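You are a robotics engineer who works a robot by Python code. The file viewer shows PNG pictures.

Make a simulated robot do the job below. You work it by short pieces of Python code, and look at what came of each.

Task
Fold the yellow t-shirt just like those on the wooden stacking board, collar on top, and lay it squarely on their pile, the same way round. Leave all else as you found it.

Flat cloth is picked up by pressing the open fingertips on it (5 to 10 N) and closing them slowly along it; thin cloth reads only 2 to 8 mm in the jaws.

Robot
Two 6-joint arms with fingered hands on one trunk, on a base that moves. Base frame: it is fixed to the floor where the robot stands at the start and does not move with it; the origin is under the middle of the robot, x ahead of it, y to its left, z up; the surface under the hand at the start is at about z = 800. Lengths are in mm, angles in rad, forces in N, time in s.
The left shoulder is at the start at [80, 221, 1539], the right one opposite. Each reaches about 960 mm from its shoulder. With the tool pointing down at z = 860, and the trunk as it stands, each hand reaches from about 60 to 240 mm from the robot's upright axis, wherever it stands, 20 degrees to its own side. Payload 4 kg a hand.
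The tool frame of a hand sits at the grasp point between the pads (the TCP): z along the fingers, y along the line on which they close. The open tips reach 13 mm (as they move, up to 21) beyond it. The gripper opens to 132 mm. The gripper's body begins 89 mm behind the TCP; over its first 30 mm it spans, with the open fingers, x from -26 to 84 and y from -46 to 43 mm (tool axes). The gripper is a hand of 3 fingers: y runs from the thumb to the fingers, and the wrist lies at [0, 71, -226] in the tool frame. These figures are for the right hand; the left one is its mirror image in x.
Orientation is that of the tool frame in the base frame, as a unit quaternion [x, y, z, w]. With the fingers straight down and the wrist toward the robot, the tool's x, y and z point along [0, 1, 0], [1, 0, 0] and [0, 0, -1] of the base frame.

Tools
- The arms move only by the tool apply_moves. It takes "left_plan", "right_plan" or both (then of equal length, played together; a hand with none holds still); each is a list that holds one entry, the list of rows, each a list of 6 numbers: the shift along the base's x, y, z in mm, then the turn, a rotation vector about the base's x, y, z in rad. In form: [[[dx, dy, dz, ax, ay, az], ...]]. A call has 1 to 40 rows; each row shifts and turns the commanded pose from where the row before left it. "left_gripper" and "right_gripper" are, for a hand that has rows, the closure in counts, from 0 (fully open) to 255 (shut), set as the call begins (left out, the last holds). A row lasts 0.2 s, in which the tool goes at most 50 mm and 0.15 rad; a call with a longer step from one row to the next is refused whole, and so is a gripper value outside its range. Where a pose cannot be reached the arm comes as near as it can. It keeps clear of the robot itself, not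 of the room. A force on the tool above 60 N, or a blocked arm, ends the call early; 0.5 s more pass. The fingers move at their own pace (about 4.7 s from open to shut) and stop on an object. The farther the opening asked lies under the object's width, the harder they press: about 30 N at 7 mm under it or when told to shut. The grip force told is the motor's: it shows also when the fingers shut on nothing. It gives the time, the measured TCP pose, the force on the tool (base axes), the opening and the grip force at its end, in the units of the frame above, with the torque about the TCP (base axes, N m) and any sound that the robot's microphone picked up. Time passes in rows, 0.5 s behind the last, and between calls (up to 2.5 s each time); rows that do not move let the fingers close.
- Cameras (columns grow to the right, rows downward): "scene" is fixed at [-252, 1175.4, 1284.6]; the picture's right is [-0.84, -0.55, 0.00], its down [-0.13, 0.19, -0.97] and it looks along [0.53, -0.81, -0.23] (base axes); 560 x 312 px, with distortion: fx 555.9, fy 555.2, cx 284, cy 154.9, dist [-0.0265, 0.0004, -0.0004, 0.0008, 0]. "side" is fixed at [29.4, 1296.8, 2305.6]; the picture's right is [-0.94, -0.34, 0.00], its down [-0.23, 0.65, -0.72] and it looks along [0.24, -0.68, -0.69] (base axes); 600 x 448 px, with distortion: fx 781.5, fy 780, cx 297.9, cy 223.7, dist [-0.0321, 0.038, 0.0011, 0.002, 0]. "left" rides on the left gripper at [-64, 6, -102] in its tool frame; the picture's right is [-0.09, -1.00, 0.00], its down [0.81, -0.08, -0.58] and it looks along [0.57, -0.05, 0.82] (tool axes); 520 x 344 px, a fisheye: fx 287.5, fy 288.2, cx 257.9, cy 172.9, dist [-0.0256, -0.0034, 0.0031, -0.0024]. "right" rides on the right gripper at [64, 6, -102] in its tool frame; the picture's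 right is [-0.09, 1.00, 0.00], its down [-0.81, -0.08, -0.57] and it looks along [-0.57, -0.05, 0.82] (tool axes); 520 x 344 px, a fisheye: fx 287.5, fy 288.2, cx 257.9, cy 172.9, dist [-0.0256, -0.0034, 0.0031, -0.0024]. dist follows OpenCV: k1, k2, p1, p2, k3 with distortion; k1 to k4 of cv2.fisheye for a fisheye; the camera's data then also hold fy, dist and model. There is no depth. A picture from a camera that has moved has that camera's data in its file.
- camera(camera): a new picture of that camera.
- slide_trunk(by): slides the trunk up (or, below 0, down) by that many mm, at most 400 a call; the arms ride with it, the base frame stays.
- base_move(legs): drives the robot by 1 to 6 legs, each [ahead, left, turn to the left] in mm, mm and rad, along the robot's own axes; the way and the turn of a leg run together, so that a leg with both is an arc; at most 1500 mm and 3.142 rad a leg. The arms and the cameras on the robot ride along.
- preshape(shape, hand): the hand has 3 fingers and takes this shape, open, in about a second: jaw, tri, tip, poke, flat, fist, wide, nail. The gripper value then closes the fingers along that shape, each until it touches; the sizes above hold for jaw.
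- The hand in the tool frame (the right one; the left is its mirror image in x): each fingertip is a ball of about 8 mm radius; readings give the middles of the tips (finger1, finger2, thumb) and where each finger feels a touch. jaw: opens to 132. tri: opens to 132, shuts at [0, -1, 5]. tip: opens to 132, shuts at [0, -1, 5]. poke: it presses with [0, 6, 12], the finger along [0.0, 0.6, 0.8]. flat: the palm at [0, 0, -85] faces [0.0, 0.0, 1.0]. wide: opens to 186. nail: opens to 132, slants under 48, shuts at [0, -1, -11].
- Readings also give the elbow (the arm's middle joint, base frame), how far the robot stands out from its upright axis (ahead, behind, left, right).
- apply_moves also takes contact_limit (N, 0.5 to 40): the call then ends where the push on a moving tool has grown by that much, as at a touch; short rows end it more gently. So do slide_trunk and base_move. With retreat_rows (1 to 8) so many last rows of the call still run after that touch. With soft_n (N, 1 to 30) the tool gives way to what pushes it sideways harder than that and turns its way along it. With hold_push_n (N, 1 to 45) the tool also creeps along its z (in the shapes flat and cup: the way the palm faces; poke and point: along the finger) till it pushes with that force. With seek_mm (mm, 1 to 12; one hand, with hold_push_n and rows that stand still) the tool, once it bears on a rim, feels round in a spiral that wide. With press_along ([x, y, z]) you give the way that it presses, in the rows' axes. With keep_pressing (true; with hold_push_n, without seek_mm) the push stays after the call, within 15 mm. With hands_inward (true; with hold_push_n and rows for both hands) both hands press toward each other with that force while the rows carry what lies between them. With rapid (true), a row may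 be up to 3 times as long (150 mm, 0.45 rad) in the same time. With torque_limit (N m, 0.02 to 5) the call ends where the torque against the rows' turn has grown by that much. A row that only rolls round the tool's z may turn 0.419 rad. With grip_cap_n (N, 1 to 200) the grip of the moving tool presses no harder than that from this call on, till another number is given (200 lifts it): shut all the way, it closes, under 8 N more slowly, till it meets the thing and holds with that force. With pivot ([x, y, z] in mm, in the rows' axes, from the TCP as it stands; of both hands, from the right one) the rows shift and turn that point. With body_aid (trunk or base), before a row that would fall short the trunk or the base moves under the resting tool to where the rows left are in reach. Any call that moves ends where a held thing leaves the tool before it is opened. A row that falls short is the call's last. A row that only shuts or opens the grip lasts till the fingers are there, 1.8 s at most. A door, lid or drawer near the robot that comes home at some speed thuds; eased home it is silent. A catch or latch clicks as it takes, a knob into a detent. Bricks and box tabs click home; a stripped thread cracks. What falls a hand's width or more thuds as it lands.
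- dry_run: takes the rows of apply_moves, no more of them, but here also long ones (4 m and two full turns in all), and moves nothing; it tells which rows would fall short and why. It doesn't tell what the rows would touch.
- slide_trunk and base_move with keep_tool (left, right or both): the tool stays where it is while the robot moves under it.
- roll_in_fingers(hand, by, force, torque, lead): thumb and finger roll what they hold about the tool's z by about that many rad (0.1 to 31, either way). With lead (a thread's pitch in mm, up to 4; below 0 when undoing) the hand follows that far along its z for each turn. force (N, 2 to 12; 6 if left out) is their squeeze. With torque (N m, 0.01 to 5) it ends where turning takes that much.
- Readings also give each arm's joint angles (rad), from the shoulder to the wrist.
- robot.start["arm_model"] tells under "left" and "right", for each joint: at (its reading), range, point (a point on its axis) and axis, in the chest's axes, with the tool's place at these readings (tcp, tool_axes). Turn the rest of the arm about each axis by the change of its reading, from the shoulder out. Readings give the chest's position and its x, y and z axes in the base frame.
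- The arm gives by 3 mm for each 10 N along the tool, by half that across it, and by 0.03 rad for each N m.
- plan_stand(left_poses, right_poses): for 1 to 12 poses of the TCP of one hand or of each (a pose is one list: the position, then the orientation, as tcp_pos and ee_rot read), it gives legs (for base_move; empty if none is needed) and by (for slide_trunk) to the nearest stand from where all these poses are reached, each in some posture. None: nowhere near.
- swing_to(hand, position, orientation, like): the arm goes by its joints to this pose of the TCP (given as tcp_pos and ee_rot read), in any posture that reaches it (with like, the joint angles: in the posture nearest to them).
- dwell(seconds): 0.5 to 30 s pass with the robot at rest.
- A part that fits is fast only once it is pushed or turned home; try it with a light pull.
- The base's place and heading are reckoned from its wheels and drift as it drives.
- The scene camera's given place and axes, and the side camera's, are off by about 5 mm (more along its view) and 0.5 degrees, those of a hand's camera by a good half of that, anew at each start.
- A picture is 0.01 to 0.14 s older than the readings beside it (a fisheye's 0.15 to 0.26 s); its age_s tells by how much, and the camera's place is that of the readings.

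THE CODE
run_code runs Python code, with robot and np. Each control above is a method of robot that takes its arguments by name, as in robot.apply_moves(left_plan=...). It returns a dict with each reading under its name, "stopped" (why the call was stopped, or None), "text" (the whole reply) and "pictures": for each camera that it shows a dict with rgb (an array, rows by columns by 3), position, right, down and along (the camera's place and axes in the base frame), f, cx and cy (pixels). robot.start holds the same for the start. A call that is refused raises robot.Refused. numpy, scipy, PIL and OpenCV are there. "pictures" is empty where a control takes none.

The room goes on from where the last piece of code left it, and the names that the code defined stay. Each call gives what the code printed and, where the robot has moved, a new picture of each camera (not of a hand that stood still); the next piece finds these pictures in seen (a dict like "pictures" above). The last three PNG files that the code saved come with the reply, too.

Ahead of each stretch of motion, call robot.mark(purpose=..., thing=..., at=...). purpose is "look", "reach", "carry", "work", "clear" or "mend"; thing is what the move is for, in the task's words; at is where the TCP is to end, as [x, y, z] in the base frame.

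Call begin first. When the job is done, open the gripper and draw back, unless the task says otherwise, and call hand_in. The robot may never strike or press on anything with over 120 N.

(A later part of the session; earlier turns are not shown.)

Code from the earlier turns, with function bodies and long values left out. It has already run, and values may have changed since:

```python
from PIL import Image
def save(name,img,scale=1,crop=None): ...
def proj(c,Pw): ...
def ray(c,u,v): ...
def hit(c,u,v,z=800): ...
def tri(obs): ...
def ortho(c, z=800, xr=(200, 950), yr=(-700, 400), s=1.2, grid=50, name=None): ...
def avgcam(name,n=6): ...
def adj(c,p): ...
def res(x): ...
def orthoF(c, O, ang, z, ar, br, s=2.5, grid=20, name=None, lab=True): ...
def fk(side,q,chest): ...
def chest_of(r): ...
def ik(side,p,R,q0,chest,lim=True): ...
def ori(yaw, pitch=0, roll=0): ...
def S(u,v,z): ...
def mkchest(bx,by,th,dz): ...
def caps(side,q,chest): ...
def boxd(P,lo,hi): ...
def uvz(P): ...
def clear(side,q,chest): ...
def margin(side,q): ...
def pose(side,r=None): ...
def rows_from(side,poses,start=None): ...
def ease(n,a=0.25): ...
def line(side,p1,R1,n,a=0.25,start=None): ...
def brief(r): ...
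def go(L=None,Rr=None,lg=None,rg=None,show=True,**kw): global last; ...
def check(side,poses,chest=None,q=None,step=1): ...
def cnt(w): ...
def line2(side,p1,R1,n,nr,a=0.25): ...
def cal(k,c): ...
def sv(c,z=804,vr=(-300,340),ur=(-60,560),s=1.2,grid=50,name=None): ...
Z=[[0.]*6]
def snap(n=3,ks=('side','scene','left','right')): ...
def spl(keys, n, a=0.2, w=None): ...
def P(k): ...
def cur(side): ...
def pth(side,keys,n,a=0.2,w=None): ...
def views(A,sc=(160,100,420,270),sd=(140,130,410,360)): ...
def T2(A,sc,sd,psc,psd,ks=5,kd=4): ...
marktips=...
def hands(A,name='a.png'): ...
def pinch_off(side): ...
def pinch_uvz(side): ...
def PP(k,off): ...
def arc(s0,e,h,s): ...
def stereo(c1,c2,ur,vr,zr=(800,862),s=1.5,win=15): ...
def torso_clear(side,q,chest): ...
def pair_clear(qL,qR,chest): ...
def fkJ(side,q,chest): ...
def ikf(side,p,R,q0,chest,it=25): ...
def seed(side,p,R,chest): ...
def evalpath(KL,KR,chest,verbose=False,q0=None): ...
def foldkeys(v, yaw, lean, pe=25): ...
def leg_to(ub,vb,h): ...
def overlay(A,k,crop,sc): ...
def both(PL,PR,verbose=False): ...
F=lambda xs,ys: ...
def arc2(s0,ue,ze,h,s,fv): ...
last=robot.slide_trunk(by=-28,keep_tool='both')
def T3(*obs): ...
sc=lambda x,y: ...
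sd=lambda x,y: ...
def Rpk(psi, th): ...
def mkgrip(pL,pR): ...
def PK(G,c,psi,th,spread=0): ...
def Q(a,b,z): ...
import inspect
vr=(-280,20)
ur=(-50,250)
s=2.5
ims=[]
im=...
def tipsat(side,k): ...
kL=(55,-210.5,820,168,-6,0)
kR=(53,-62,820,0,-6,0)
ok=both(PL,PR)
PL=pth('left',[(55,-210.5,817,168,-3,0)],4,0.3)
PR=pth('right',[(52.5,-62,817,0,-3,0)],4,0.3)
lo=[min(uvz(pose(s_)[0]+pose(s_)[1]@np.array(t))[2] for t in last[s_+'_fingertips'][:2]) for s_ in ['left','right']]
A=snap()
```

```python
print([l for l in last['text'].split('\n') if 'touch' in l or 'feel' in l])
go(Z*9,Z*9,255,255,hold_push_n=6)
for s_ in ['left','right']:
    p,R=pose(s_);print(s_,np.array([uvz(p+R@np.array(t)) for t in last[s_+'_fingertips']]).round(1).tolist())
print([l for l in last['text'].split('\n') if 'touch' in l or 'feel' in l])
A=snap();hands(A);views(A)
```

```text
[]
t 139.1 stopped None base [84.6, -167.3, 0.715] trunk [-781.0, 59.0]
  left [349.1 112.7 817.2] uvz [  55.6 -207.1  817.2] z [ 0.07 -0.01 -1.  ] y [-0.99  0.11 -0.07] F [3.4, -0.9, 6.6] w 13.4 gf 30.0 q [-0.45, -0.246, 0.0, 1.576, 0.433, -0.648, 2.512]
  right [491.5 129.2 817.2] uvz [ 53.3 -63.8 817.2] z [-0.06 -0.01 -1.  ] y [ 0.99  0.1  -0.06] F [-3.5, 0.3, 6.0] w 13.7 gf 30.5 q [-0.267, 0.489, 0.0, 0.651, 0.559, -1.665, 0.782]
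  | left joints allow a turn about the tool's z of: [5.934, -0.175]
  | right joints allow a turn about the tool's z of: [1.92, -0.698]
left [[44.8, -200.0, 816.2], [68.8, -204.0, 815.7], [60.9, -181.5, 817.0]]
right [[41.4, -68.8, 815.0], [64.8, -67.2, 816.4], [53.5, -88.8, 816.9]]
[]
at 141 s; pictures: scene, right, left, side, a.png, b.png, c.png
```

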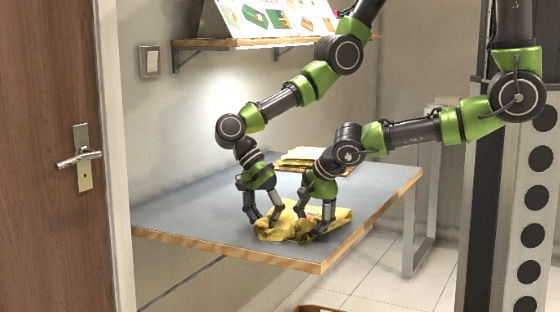

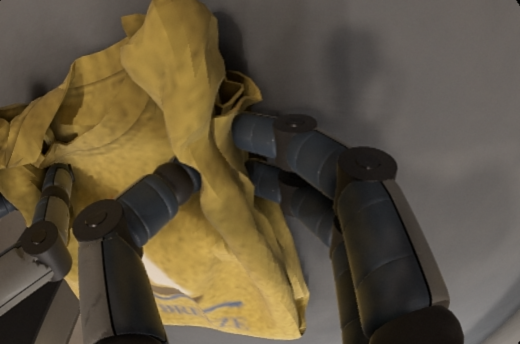

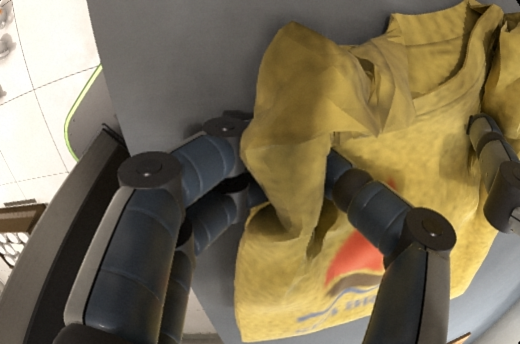

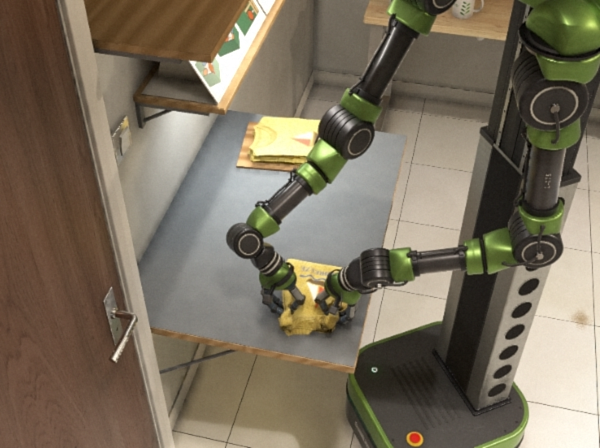

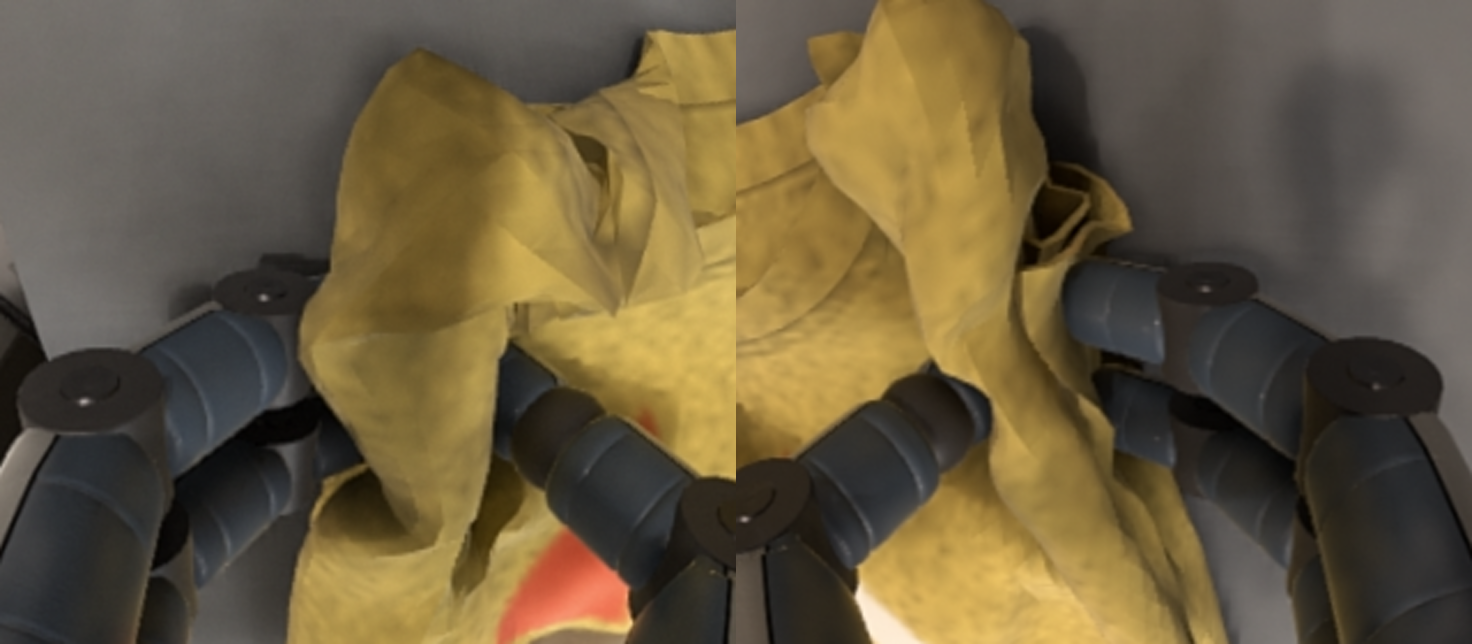

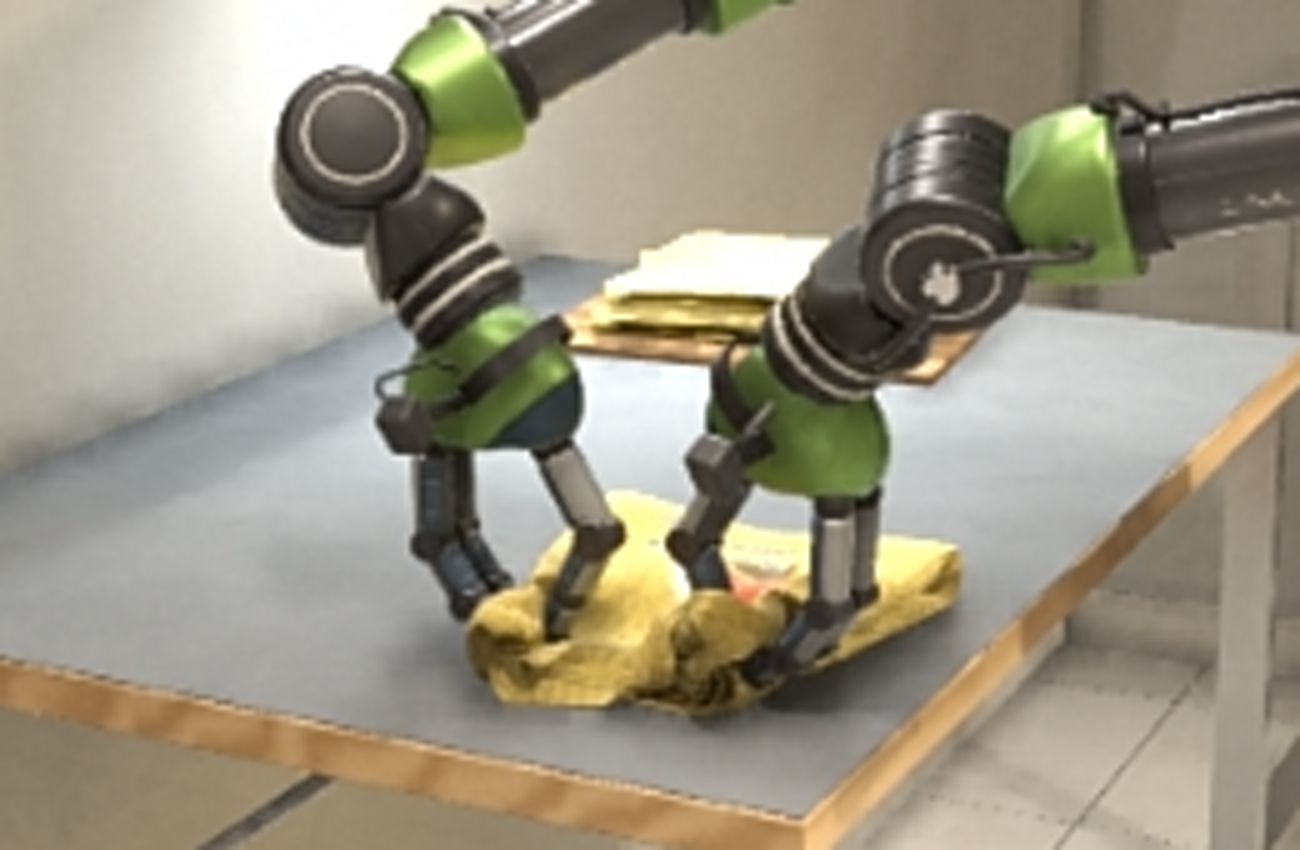

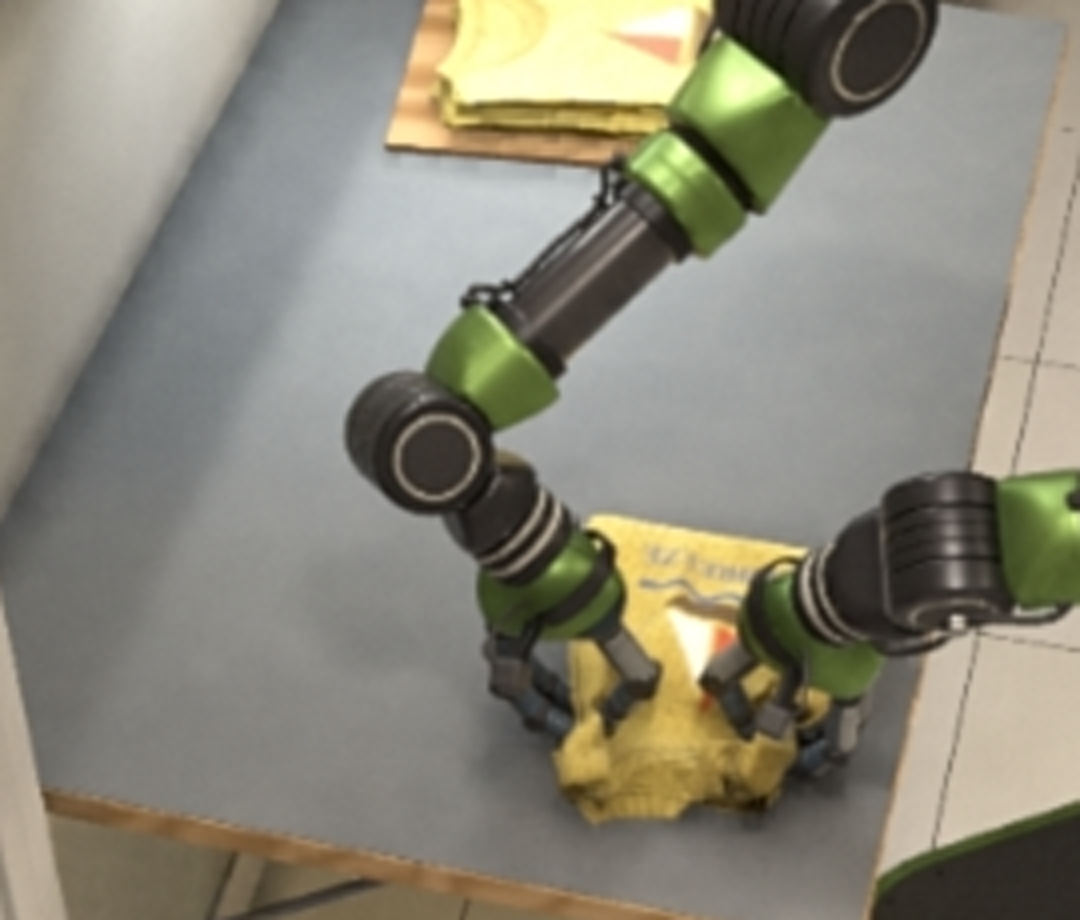

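```python
G=mkgrip(pose('left'),pose('right'))
G0=[(d.copy(),R.copy()) for d,R in G]
print([g[0].round(1) for g in G])
G=[(d*(1-2.0/np.linalg.norm(d)),R) for d,R in G0]
c0=uvz((pose('left')[0]+pose('right')[0])/2);print(c0)
def pkpath(G,keys,n,a=0.2,w=None):
    # keys: (x,y,z,psi,th)
    K=np.array([np.r_[k[0],k[1],k[2],0] for k in keys],float)
    ks=spl(K,n,a,w)
    ps=[PK(G,k[:3],k[3],k[4]) for k in ks]
    return [p[0] for p in ps],[p[1] for p in ps]
keys=[(S(*c0),90,0),(S(58,-128,890),86,16),(S(54,-118,975),78,35),(S(52,-102,1040),62,45),(S(52,-94,1052),40,55)]
PL,PR=pkpath(G,keys,24)
both(PL,PR,True)
```

```text
[array([-1.1, 71.7,  0. ]), array([  1.1, -71.7,   0. ])]
[  54.46353369 -135.47917182  817.2       ]
[4.0000e-02 3.4000e-01 5.2630e+01 9.2470e+01 1.7575e+02 6.5000e-01] [-0.45 -0.23  0.    1.57  0.42 -0.65  2.52] [-0.26  0.49  0.    0.64  0.56 -1.66  0.77]
[1.6000e-01 3.2000e-01 5.2660e+01 9.2940e+01 1.7821e+02 6.6000e-01] [-0.47 -0.24  0.    1.59  0.39 -0.66  2.55] [-0.26  0.46  0.    0.71  0.57 -1.69  0.78]
[2.0000e-02 2.9000e-01 5.2630e+01 9.3960e+01 1.7936e+02 6.7000e-01] [-0.49 -0.25  0.    1.62  0.32 -0.67  2.59] [-0.25  0.42  0.    0.81  0.59 -1.72  0.79]
[2.0000e-02 2.6000e-01 5.2630e+01 9.5610e+01 1.7543e+02 6.8000e-01] [-0.52 -0.25  0.    1.66  0.24 -0.68  2.65] [-0.23  0.37  0.    0.92  0.61 -1.75  0.79]
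[2.0000e-02 2.3000e-01 5.2630e+01 9.7790e+01 1.6742e+02 7.1000e-01] [-0.56 -0.26  0.    1.71  0.14 -0.71  2.71] [-0.21  0.31  0.    1.05  0.65 -1.78  0.79]
[1.0000e-02 2.0000e-01 5.2630e+01 9.9770e+01 1.4998e+02 7.4000e-01] [-0.6  -0.27  0.    1.75  0.05 -0.74  2.76] [-0.18  0.26  0.    1.16  0.68 -1.8   0.79]
[1.0000e-02 1.9000e-01 5.2630e+01 1.0136e+02 1.3280e+02 7.8000e-01] [-0.64 -0.27  0.    1.8  -0.03 -0.78  2.8 ] [-0.16  0.22  0.    1.25  0.72 -1.82  0.79]
[1.0000e-02 1.8000e-01 5.2630e+01 1.0264e+02 1.1708e+02 8.1000e-01] [-0.67 -0.28  0.    1.84 -0.11 -0.81  2.82] [-0.14  0.18  0.    1.34  0.76 -1.82  0.78]
[  0.     0.17  52.63 103.79 103.13   0.85] [-0.71 -0.28  0.    1.87 -0.18 -0.85  2.83] [-0.11  0.14  0.    1.41  0.8  -1.82  0.78]
[  0.     0.17  52.63 104.86  91.32   0.88] [-0.74 -0.28  0.    1.9  -0.24 -0.88  2.83] [-0.09  0.11  0.    1.49  0.84 -1.82  0.77]
[  0.     0.18  52.63 105.79  81.93   0.9 ] [-0.77 -0.29  0.    1.93 -0.29 -0.9   2.82] [-0.07  0.08  0.    1.55  0.88 -1.81  0.76]
[  0.     0.21  52.63 106.52  75.06   0.92] [-0.78 -0.29  0.    1.96 -0.33 -0.92  2.79] [-0.05  0.05  0.    1.61  0.91 -1.79  0.76]
[  0.26   0.24  52.69 107.02  70.66   0.94] [-0.8  -0.29  0.    1.99 -0.35 -0.94  2.75] [-0.03  0.02  0.    1.67  0.94 -1.77  0.77]
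[  0.27   0.26  52.7  107.1   68.21   0.95] [-0.79 -0.3   0.    2.03 -0.34 -0.95  2.68] [-0.02 -0.01  0.    1.74  0.97 -1.75  0.79]
[1.0000e-02 2.9000e-01 5.2640e+01 1.0667e+02 6.9170e+01 9.5000e-01] [-0.78 -0.31  0.    2.07 -0.31 -0.95  2.58] [-0.   -0.05  0.    1.8   0.99 -1.71  0.82]
[1.0000e-02 3.4000e-01 5.2630e+01 1.0592e+02 7.5050e+01 9.5000e-01] [-0.76 -0.31  0.    2.11 -0.25 -0.95  2.47] [ 0.01 -0.08  0.    1.87  1.   -1.67  0.86]
[1.000e-02 4.000e-01 5.263e+01 9.952e+01 8.571e+01 9.300e-01] [-0.73 -0.32  0.    2.13 -0.19 -0.93  2.34] [ 0.01 -0.12  0.    1.93  1.01 -1.61  0.88]
[2.0000e-02 4.2000e-01 5.2630e+01 8.5720e+01 1.0098e+02 9.0000e-01] [-0.69 -0.34  0.    2.15 -0.11 -0.9   2.2 ] [ 0.01 -0.17  0.    1.98  1.01 -1.52  0.89]
[4.0000e-02 4.1000e-01 5.2620e+01 7.1650e+01 1.2069e+02 8.6000e-01] [-0.65 -0.35  0.    2.15 -0.   -0.86  2.02] [-0.   -0.23  0.    2.02  1.   -1.41  0.9 ]
[5.0000e-02 4.1000e-01 5.2610e+01 6.1030e+01 1.4293e+02 8.3000e-01] [-0.59 -0.37  0.    2.15  0.14 -0.83  1.82] [-0.03 -0.29  0.    2.06  0.98 -1.28  0.92]
[3.0000e-02 4.2000e-01 5.2620e+01 5.6950e+01 1.6249e+02 8.2000e-01] [-0.53 -0.38  0.    2.15  0.27 -0.82  1.63] [-0.07 -0.34  0.    2.09  0.96 -1.16  0.94]
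[1.0000e-02 4.2000e-01 5.2630e+01 5.7380e+01 1.7751e+02 8.2000e-01] [-0.49 -0.38  0.    2.14  0.37 -0.82  1.48] [-0.1  -0.37  0.    2.1   0.94 -1.06  0.95]
[1.000e-02 4.300e-01 5.263e+01 5.918e+01 1.869e+02 8.300e-01] [-0.46 -0.38  0.    2.14  0.44 -0.83  1.39] [-0.13 -0.39  0.    2.11  0.92 -0.99  0.97]
[9.0000e-02 4.3000e-01 5.2630e+01 6.0010e+01 1.9005e+02 8.3000e-01] [-0.45 -0.38  0.    2.13  0.46 -0.83  1.37] [-0.13 -0.4   0.    2.11  0.91 -0.97  0.98]
err,margin,pair,torso,room,sing [ 0.27  0.17 52.61 56.95 68.21  0.65]
max step 17.7 0.099
every row is in reach
at 141 s; pictures: scene, side
```

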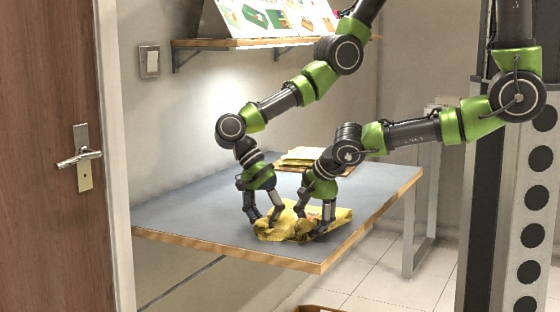

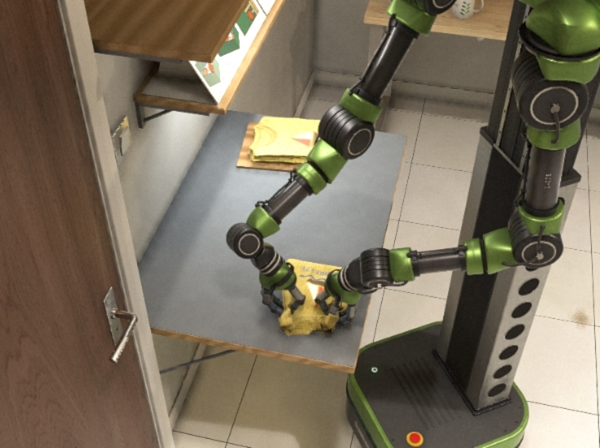

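```python
robot.mark(purpose='carry',thing='folded yellow t-shirt to the pile',at=[float(x) for x in Q(51,70,858)])
keys1=[(S(*c0),90,0),(S(58,-128,890),86,16)]
PL,PR=pkpath(G,keys1,7,0.3)
go(PL,PR)
A=snap();hands(A);views(A)
```

```text
t 142.7 stopped None base [84.6, -167.3, 0.715] trunk [-781.0, 59.0]
  left [356.2 114.7 887.1] uvz [  54.3 -199.9  887.1] z [ 0.05  0.26 -0.96] y [-0.98  0.18  0.  ] F [2.5, -0.4, -1.1] w 13.2 gf 30.3 q [-0.656, -0.288, 0.0, 1.812, -0.063, -0.784, 2.824]
  right [499.2 121.3 887.9] uvz [ 62.  -56.9 887.9] z [-0.06  0.27 -0.96] y [ 1.    0.04 -0.05] F [-1.4, 0.5, 0.7] w 13.2 gf 30.3 q [-0.161, 0.199, 0.0, 1.286, 0.719, -1.815, 0.798]
  | left joints allow a turn about the tool's z of: [2.094, 0.0]
  | right joints allow a turn about the tool's z of: [2.094, -4.014]
at 143 s; pictures: scene, right, left, side, a.png, b.png, c.png
```

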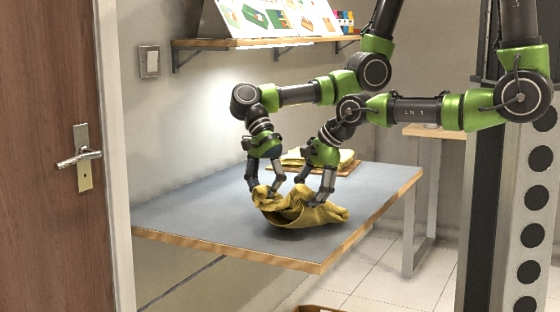

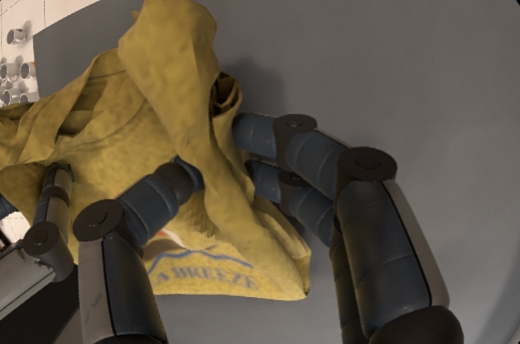

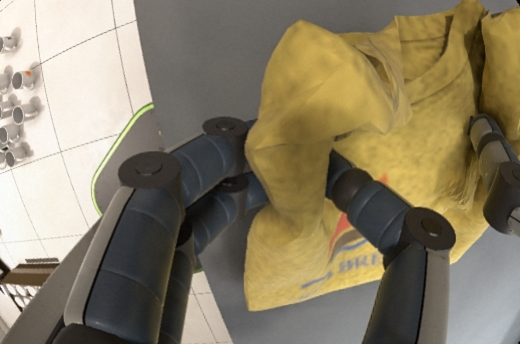

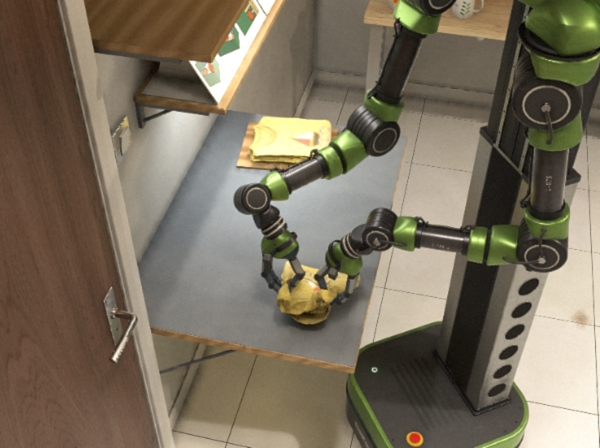

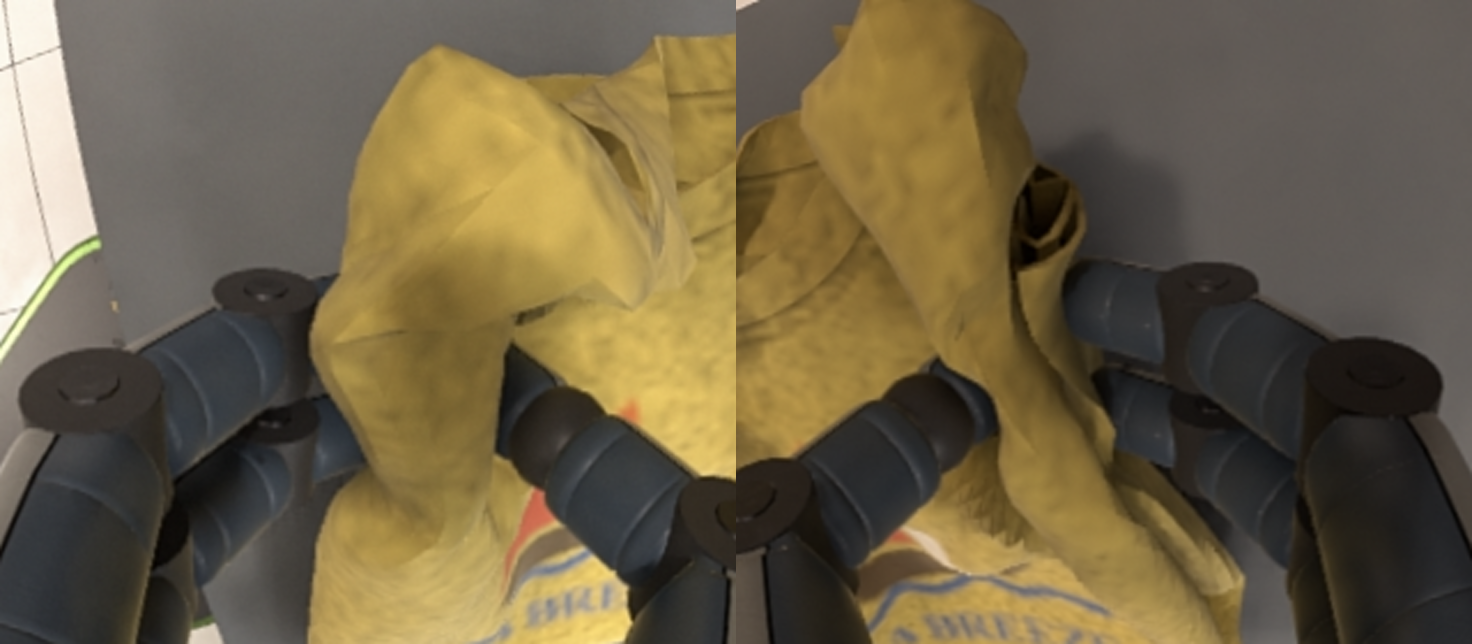

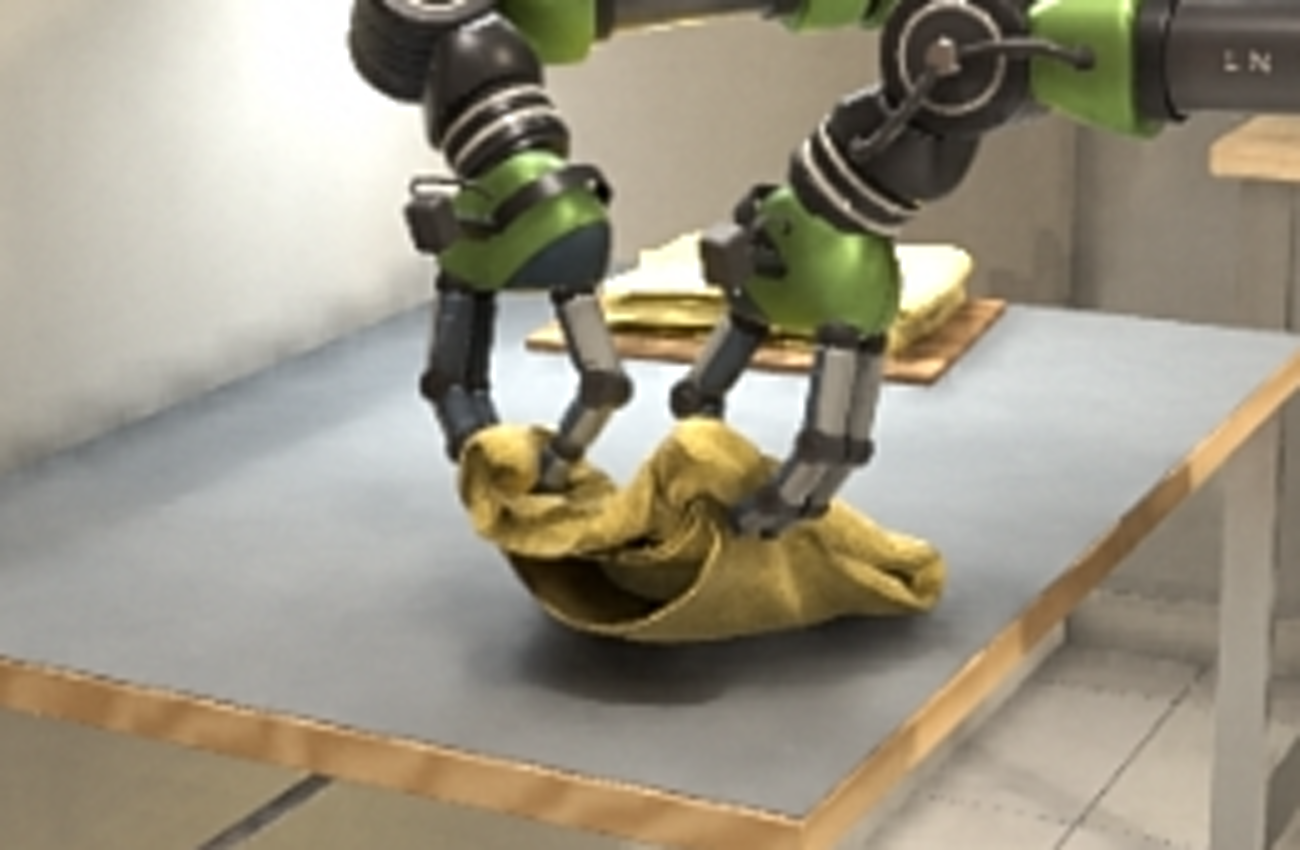

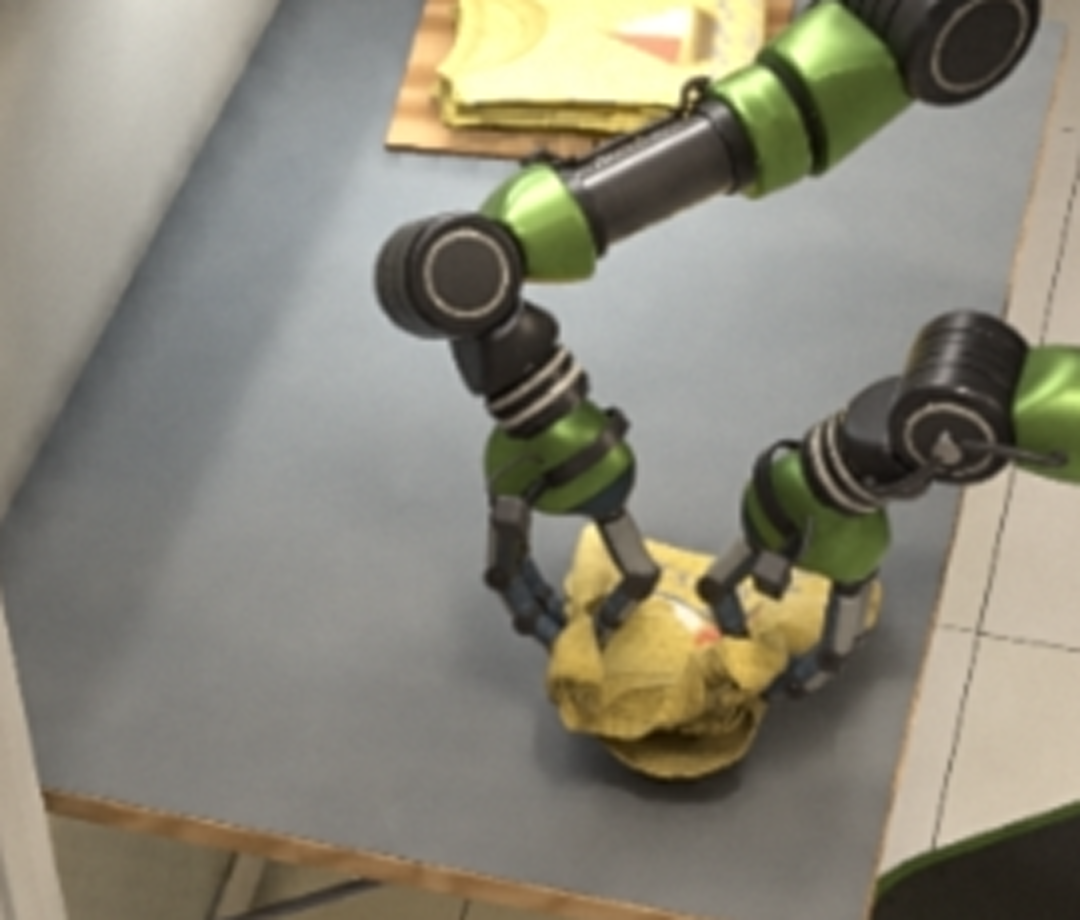

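```python
keys2=[(S(58,-128,888),86,16),(S(54,-118,975),78,35),(S(52,-102,1040),62,45),(S(52,-94,1052),40,55)]
PL,PR=pkpath(G,keys2,16,0.2)
if both(PL,PR):
    go(PL,PR)
A=snap();hands(A);views(A,sc=(160,50,420,270),sd=(140,100,410,360))
```

```text
err,margin,pair,torso,room,sing [ 0.24  0.14 52.55 56.67 68.01  0.78]
max step 19.8 0.119
every row is in reach

t 146.7 stopped None base [84.6, -167.3, 0.715] trunk [-781.0, 59.0]
  left [ 410.   175.9 1050.6] uvz [  -1.2 -140.3 1050.6] z [ 0.61  0.54 -0.58] y [-0.58  0.8   0.13] F [2.3, -2.1, -0.9] w 13.2 gf 30.0 q [-0.456, -0.394, 0.0, 2.143, 0.447, -0.827, 1.374]
  right [ 511.5   79.5 1054. ] uvz [ 104.8  -48.8 1054. ] z [ 0.53  0.63 -0.57] y [ 0.75 -0.66 -0.03] F [-1.1, -3.5, 2.8] w 10.8 gf 29.7 q [-0.14, -0.412, 0.0, 2.122, 0.916, -0.965, 0.969]
  | left joints allow a turn about the tool's z of: [5.236, -0.698]
  | right joints allow a turn about the tool's z of: [0.873, -4.887]
at 148 s; pictures: scene, right, left, side, a.png, b.png, c.png
```

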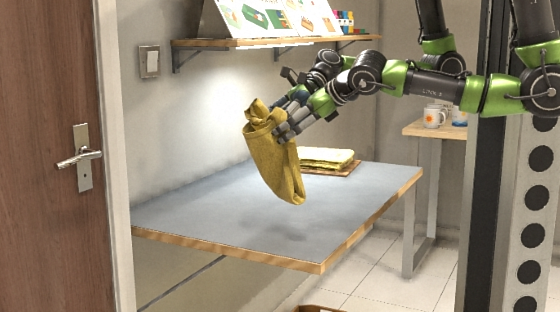

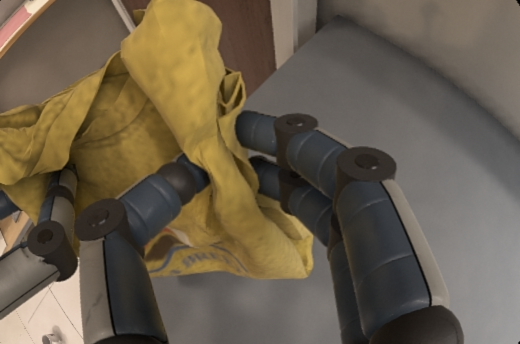

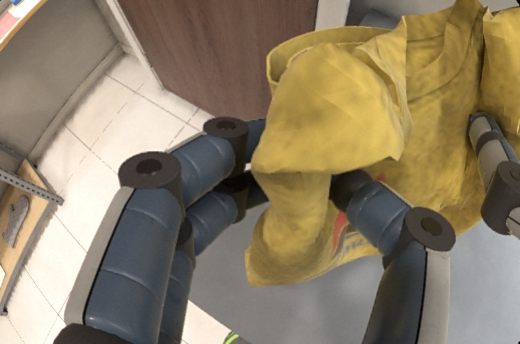

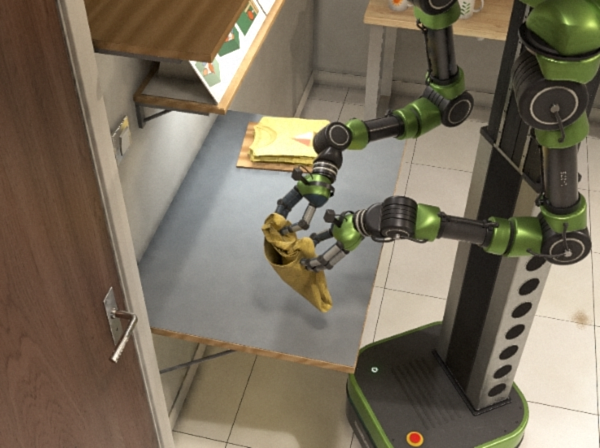

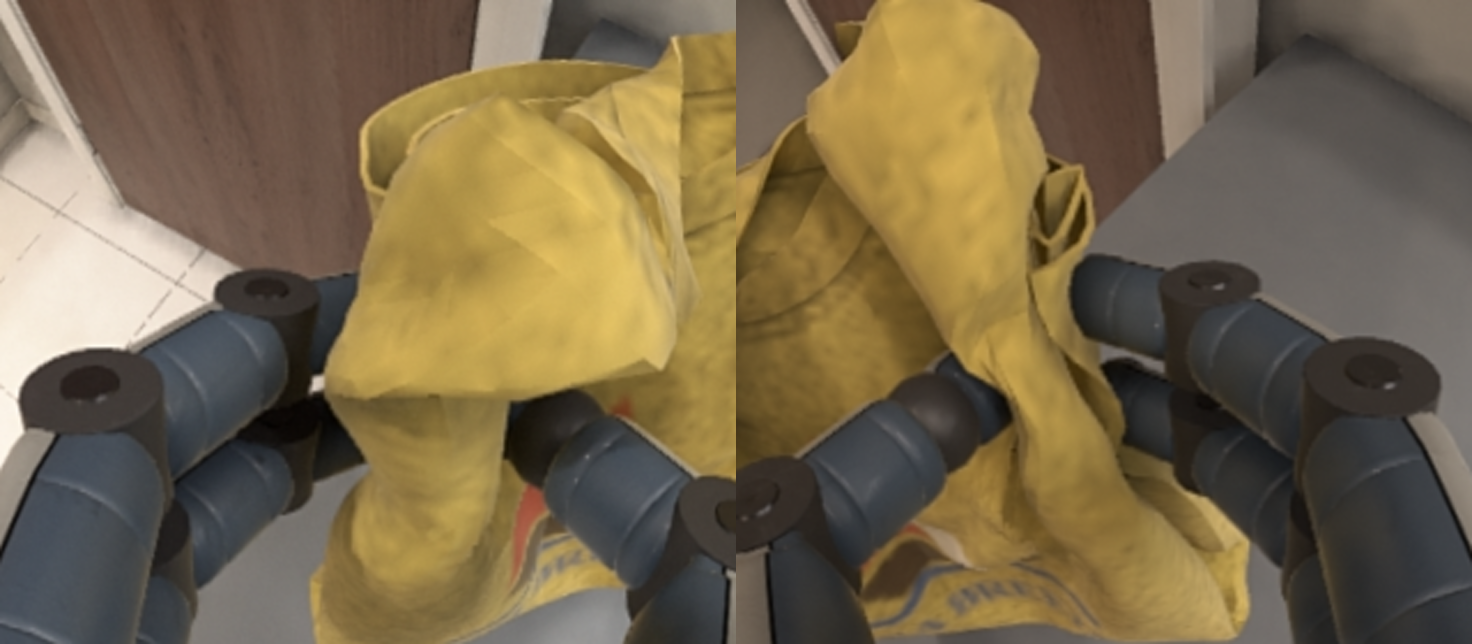

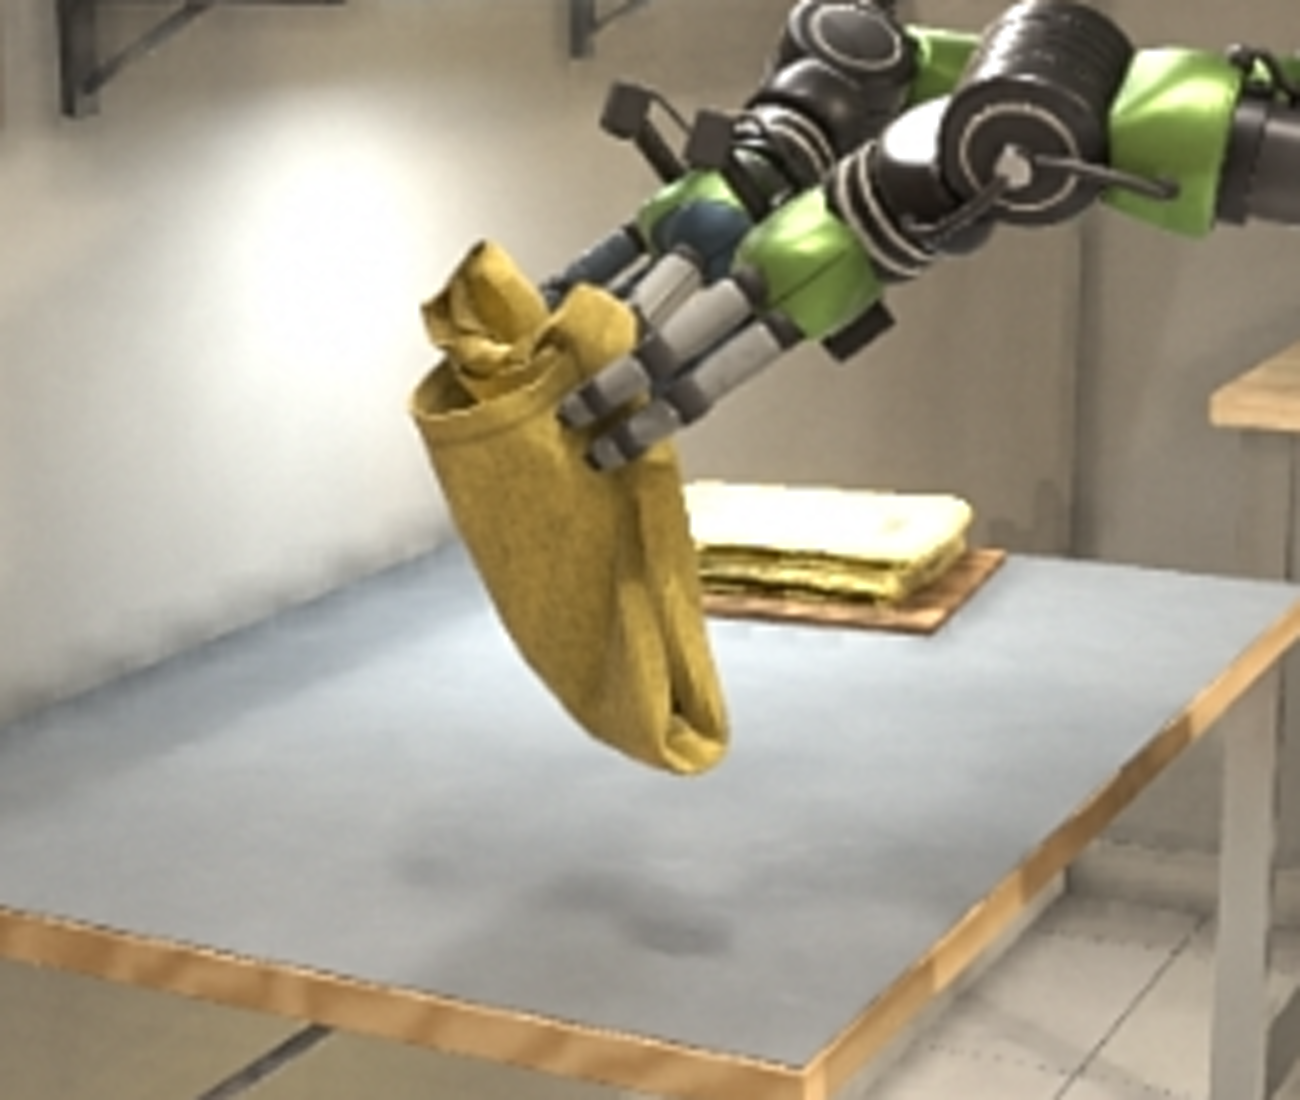

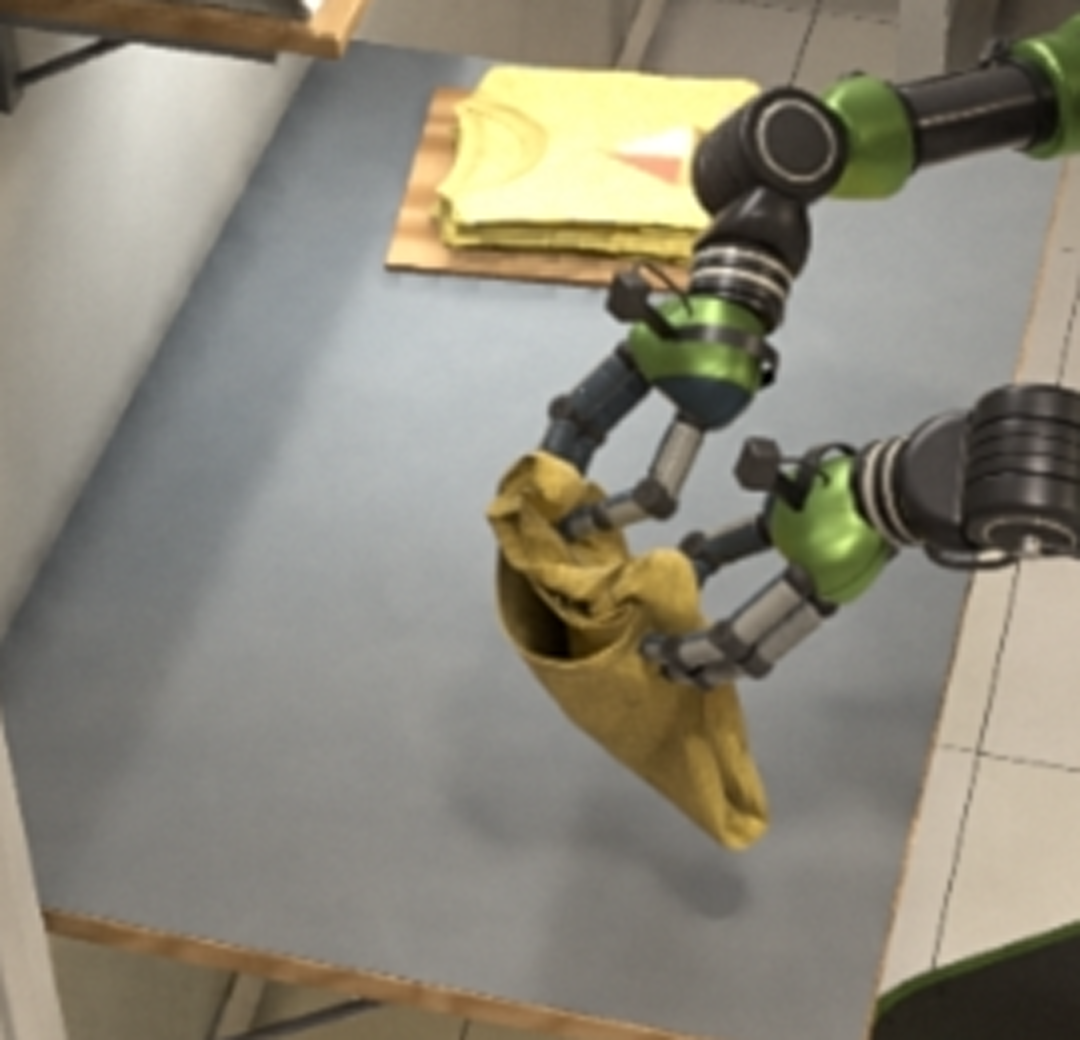

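```python
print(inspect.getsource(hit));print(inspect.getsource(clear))
for px in [(410,278),(432,243),(418,272)]:
    print(px,uvz(hit(A['scene'],px,0)).round())
for px in [(372,118),(376,112)]:
    print(px,uvz(hit(A['side'],px,0)).round())
im=sv(A['side'],0,(-900,400),(-200,1500),0.6,100)
im2=sv(A['scene'],0,(-900,400),(-200,1500),0.6,100)
Image.fromarray(np.vstack([im,im2])).save('a.png')
save('b.png',A['scene']['rgb'],3,(0,0,560,312))
save('c.png',A['side']['rgb'],2.5,(0,0,600,448))
```

```text
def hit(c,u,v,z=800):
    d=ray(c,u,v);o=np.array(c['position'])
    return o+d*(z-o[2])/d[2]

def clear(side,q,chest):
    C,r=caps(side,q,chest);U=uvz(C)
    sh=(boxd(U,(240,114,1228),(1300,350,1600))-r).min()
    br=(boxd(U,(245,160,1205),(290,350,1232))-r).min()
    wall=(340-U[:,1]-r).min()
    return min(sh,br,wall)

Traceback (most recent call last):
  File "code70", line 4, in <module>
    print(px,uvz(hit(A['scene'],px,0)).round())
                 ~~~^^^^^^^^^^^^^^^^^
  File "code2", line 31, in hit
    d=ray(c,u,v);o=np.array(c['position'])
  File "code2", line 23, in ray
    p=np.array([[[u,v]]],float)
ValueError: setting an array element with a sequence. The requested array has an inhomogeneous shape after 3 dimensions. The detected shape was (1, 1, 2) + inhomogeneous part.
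at 148 s; pictures: none, as the robot has not moved
```

```python
for px in [(410,278),(432,243),(418,272)]:
    print(px,uvz(hit(A['scene'],*px,0)).round())
for px in [(372,118),(376,112)]:
    print(px,uvz(hit(A['side'],*px,0)).round())
im=sv(A['side'],0,(-1000,400),(-200,2200),0.5,100)
im2=sv(A['scene'],0,(-1000,400),(-200,2200),0.5,100)
Image.fromarray(np.vstack([im,im2])).save('a.png')
save('b.png',A['scene']['rgb'],3,(0,0,560,312))
save('c.png',A['side']['rgb'],2.5,(0,0,600,448))
```

```text
(410, 278) [1630.  -54.   -0.]
(432, 243) [2171.  -47.    0.]
(418, 272) [1722.  -73.    0.]
(372, 118) [2.017e+03 1.000e+00 0.000e+00]
(376, 112) [2072.   -9.    0.]
at 148 s; pictures: a.png, b.png, c.png
```

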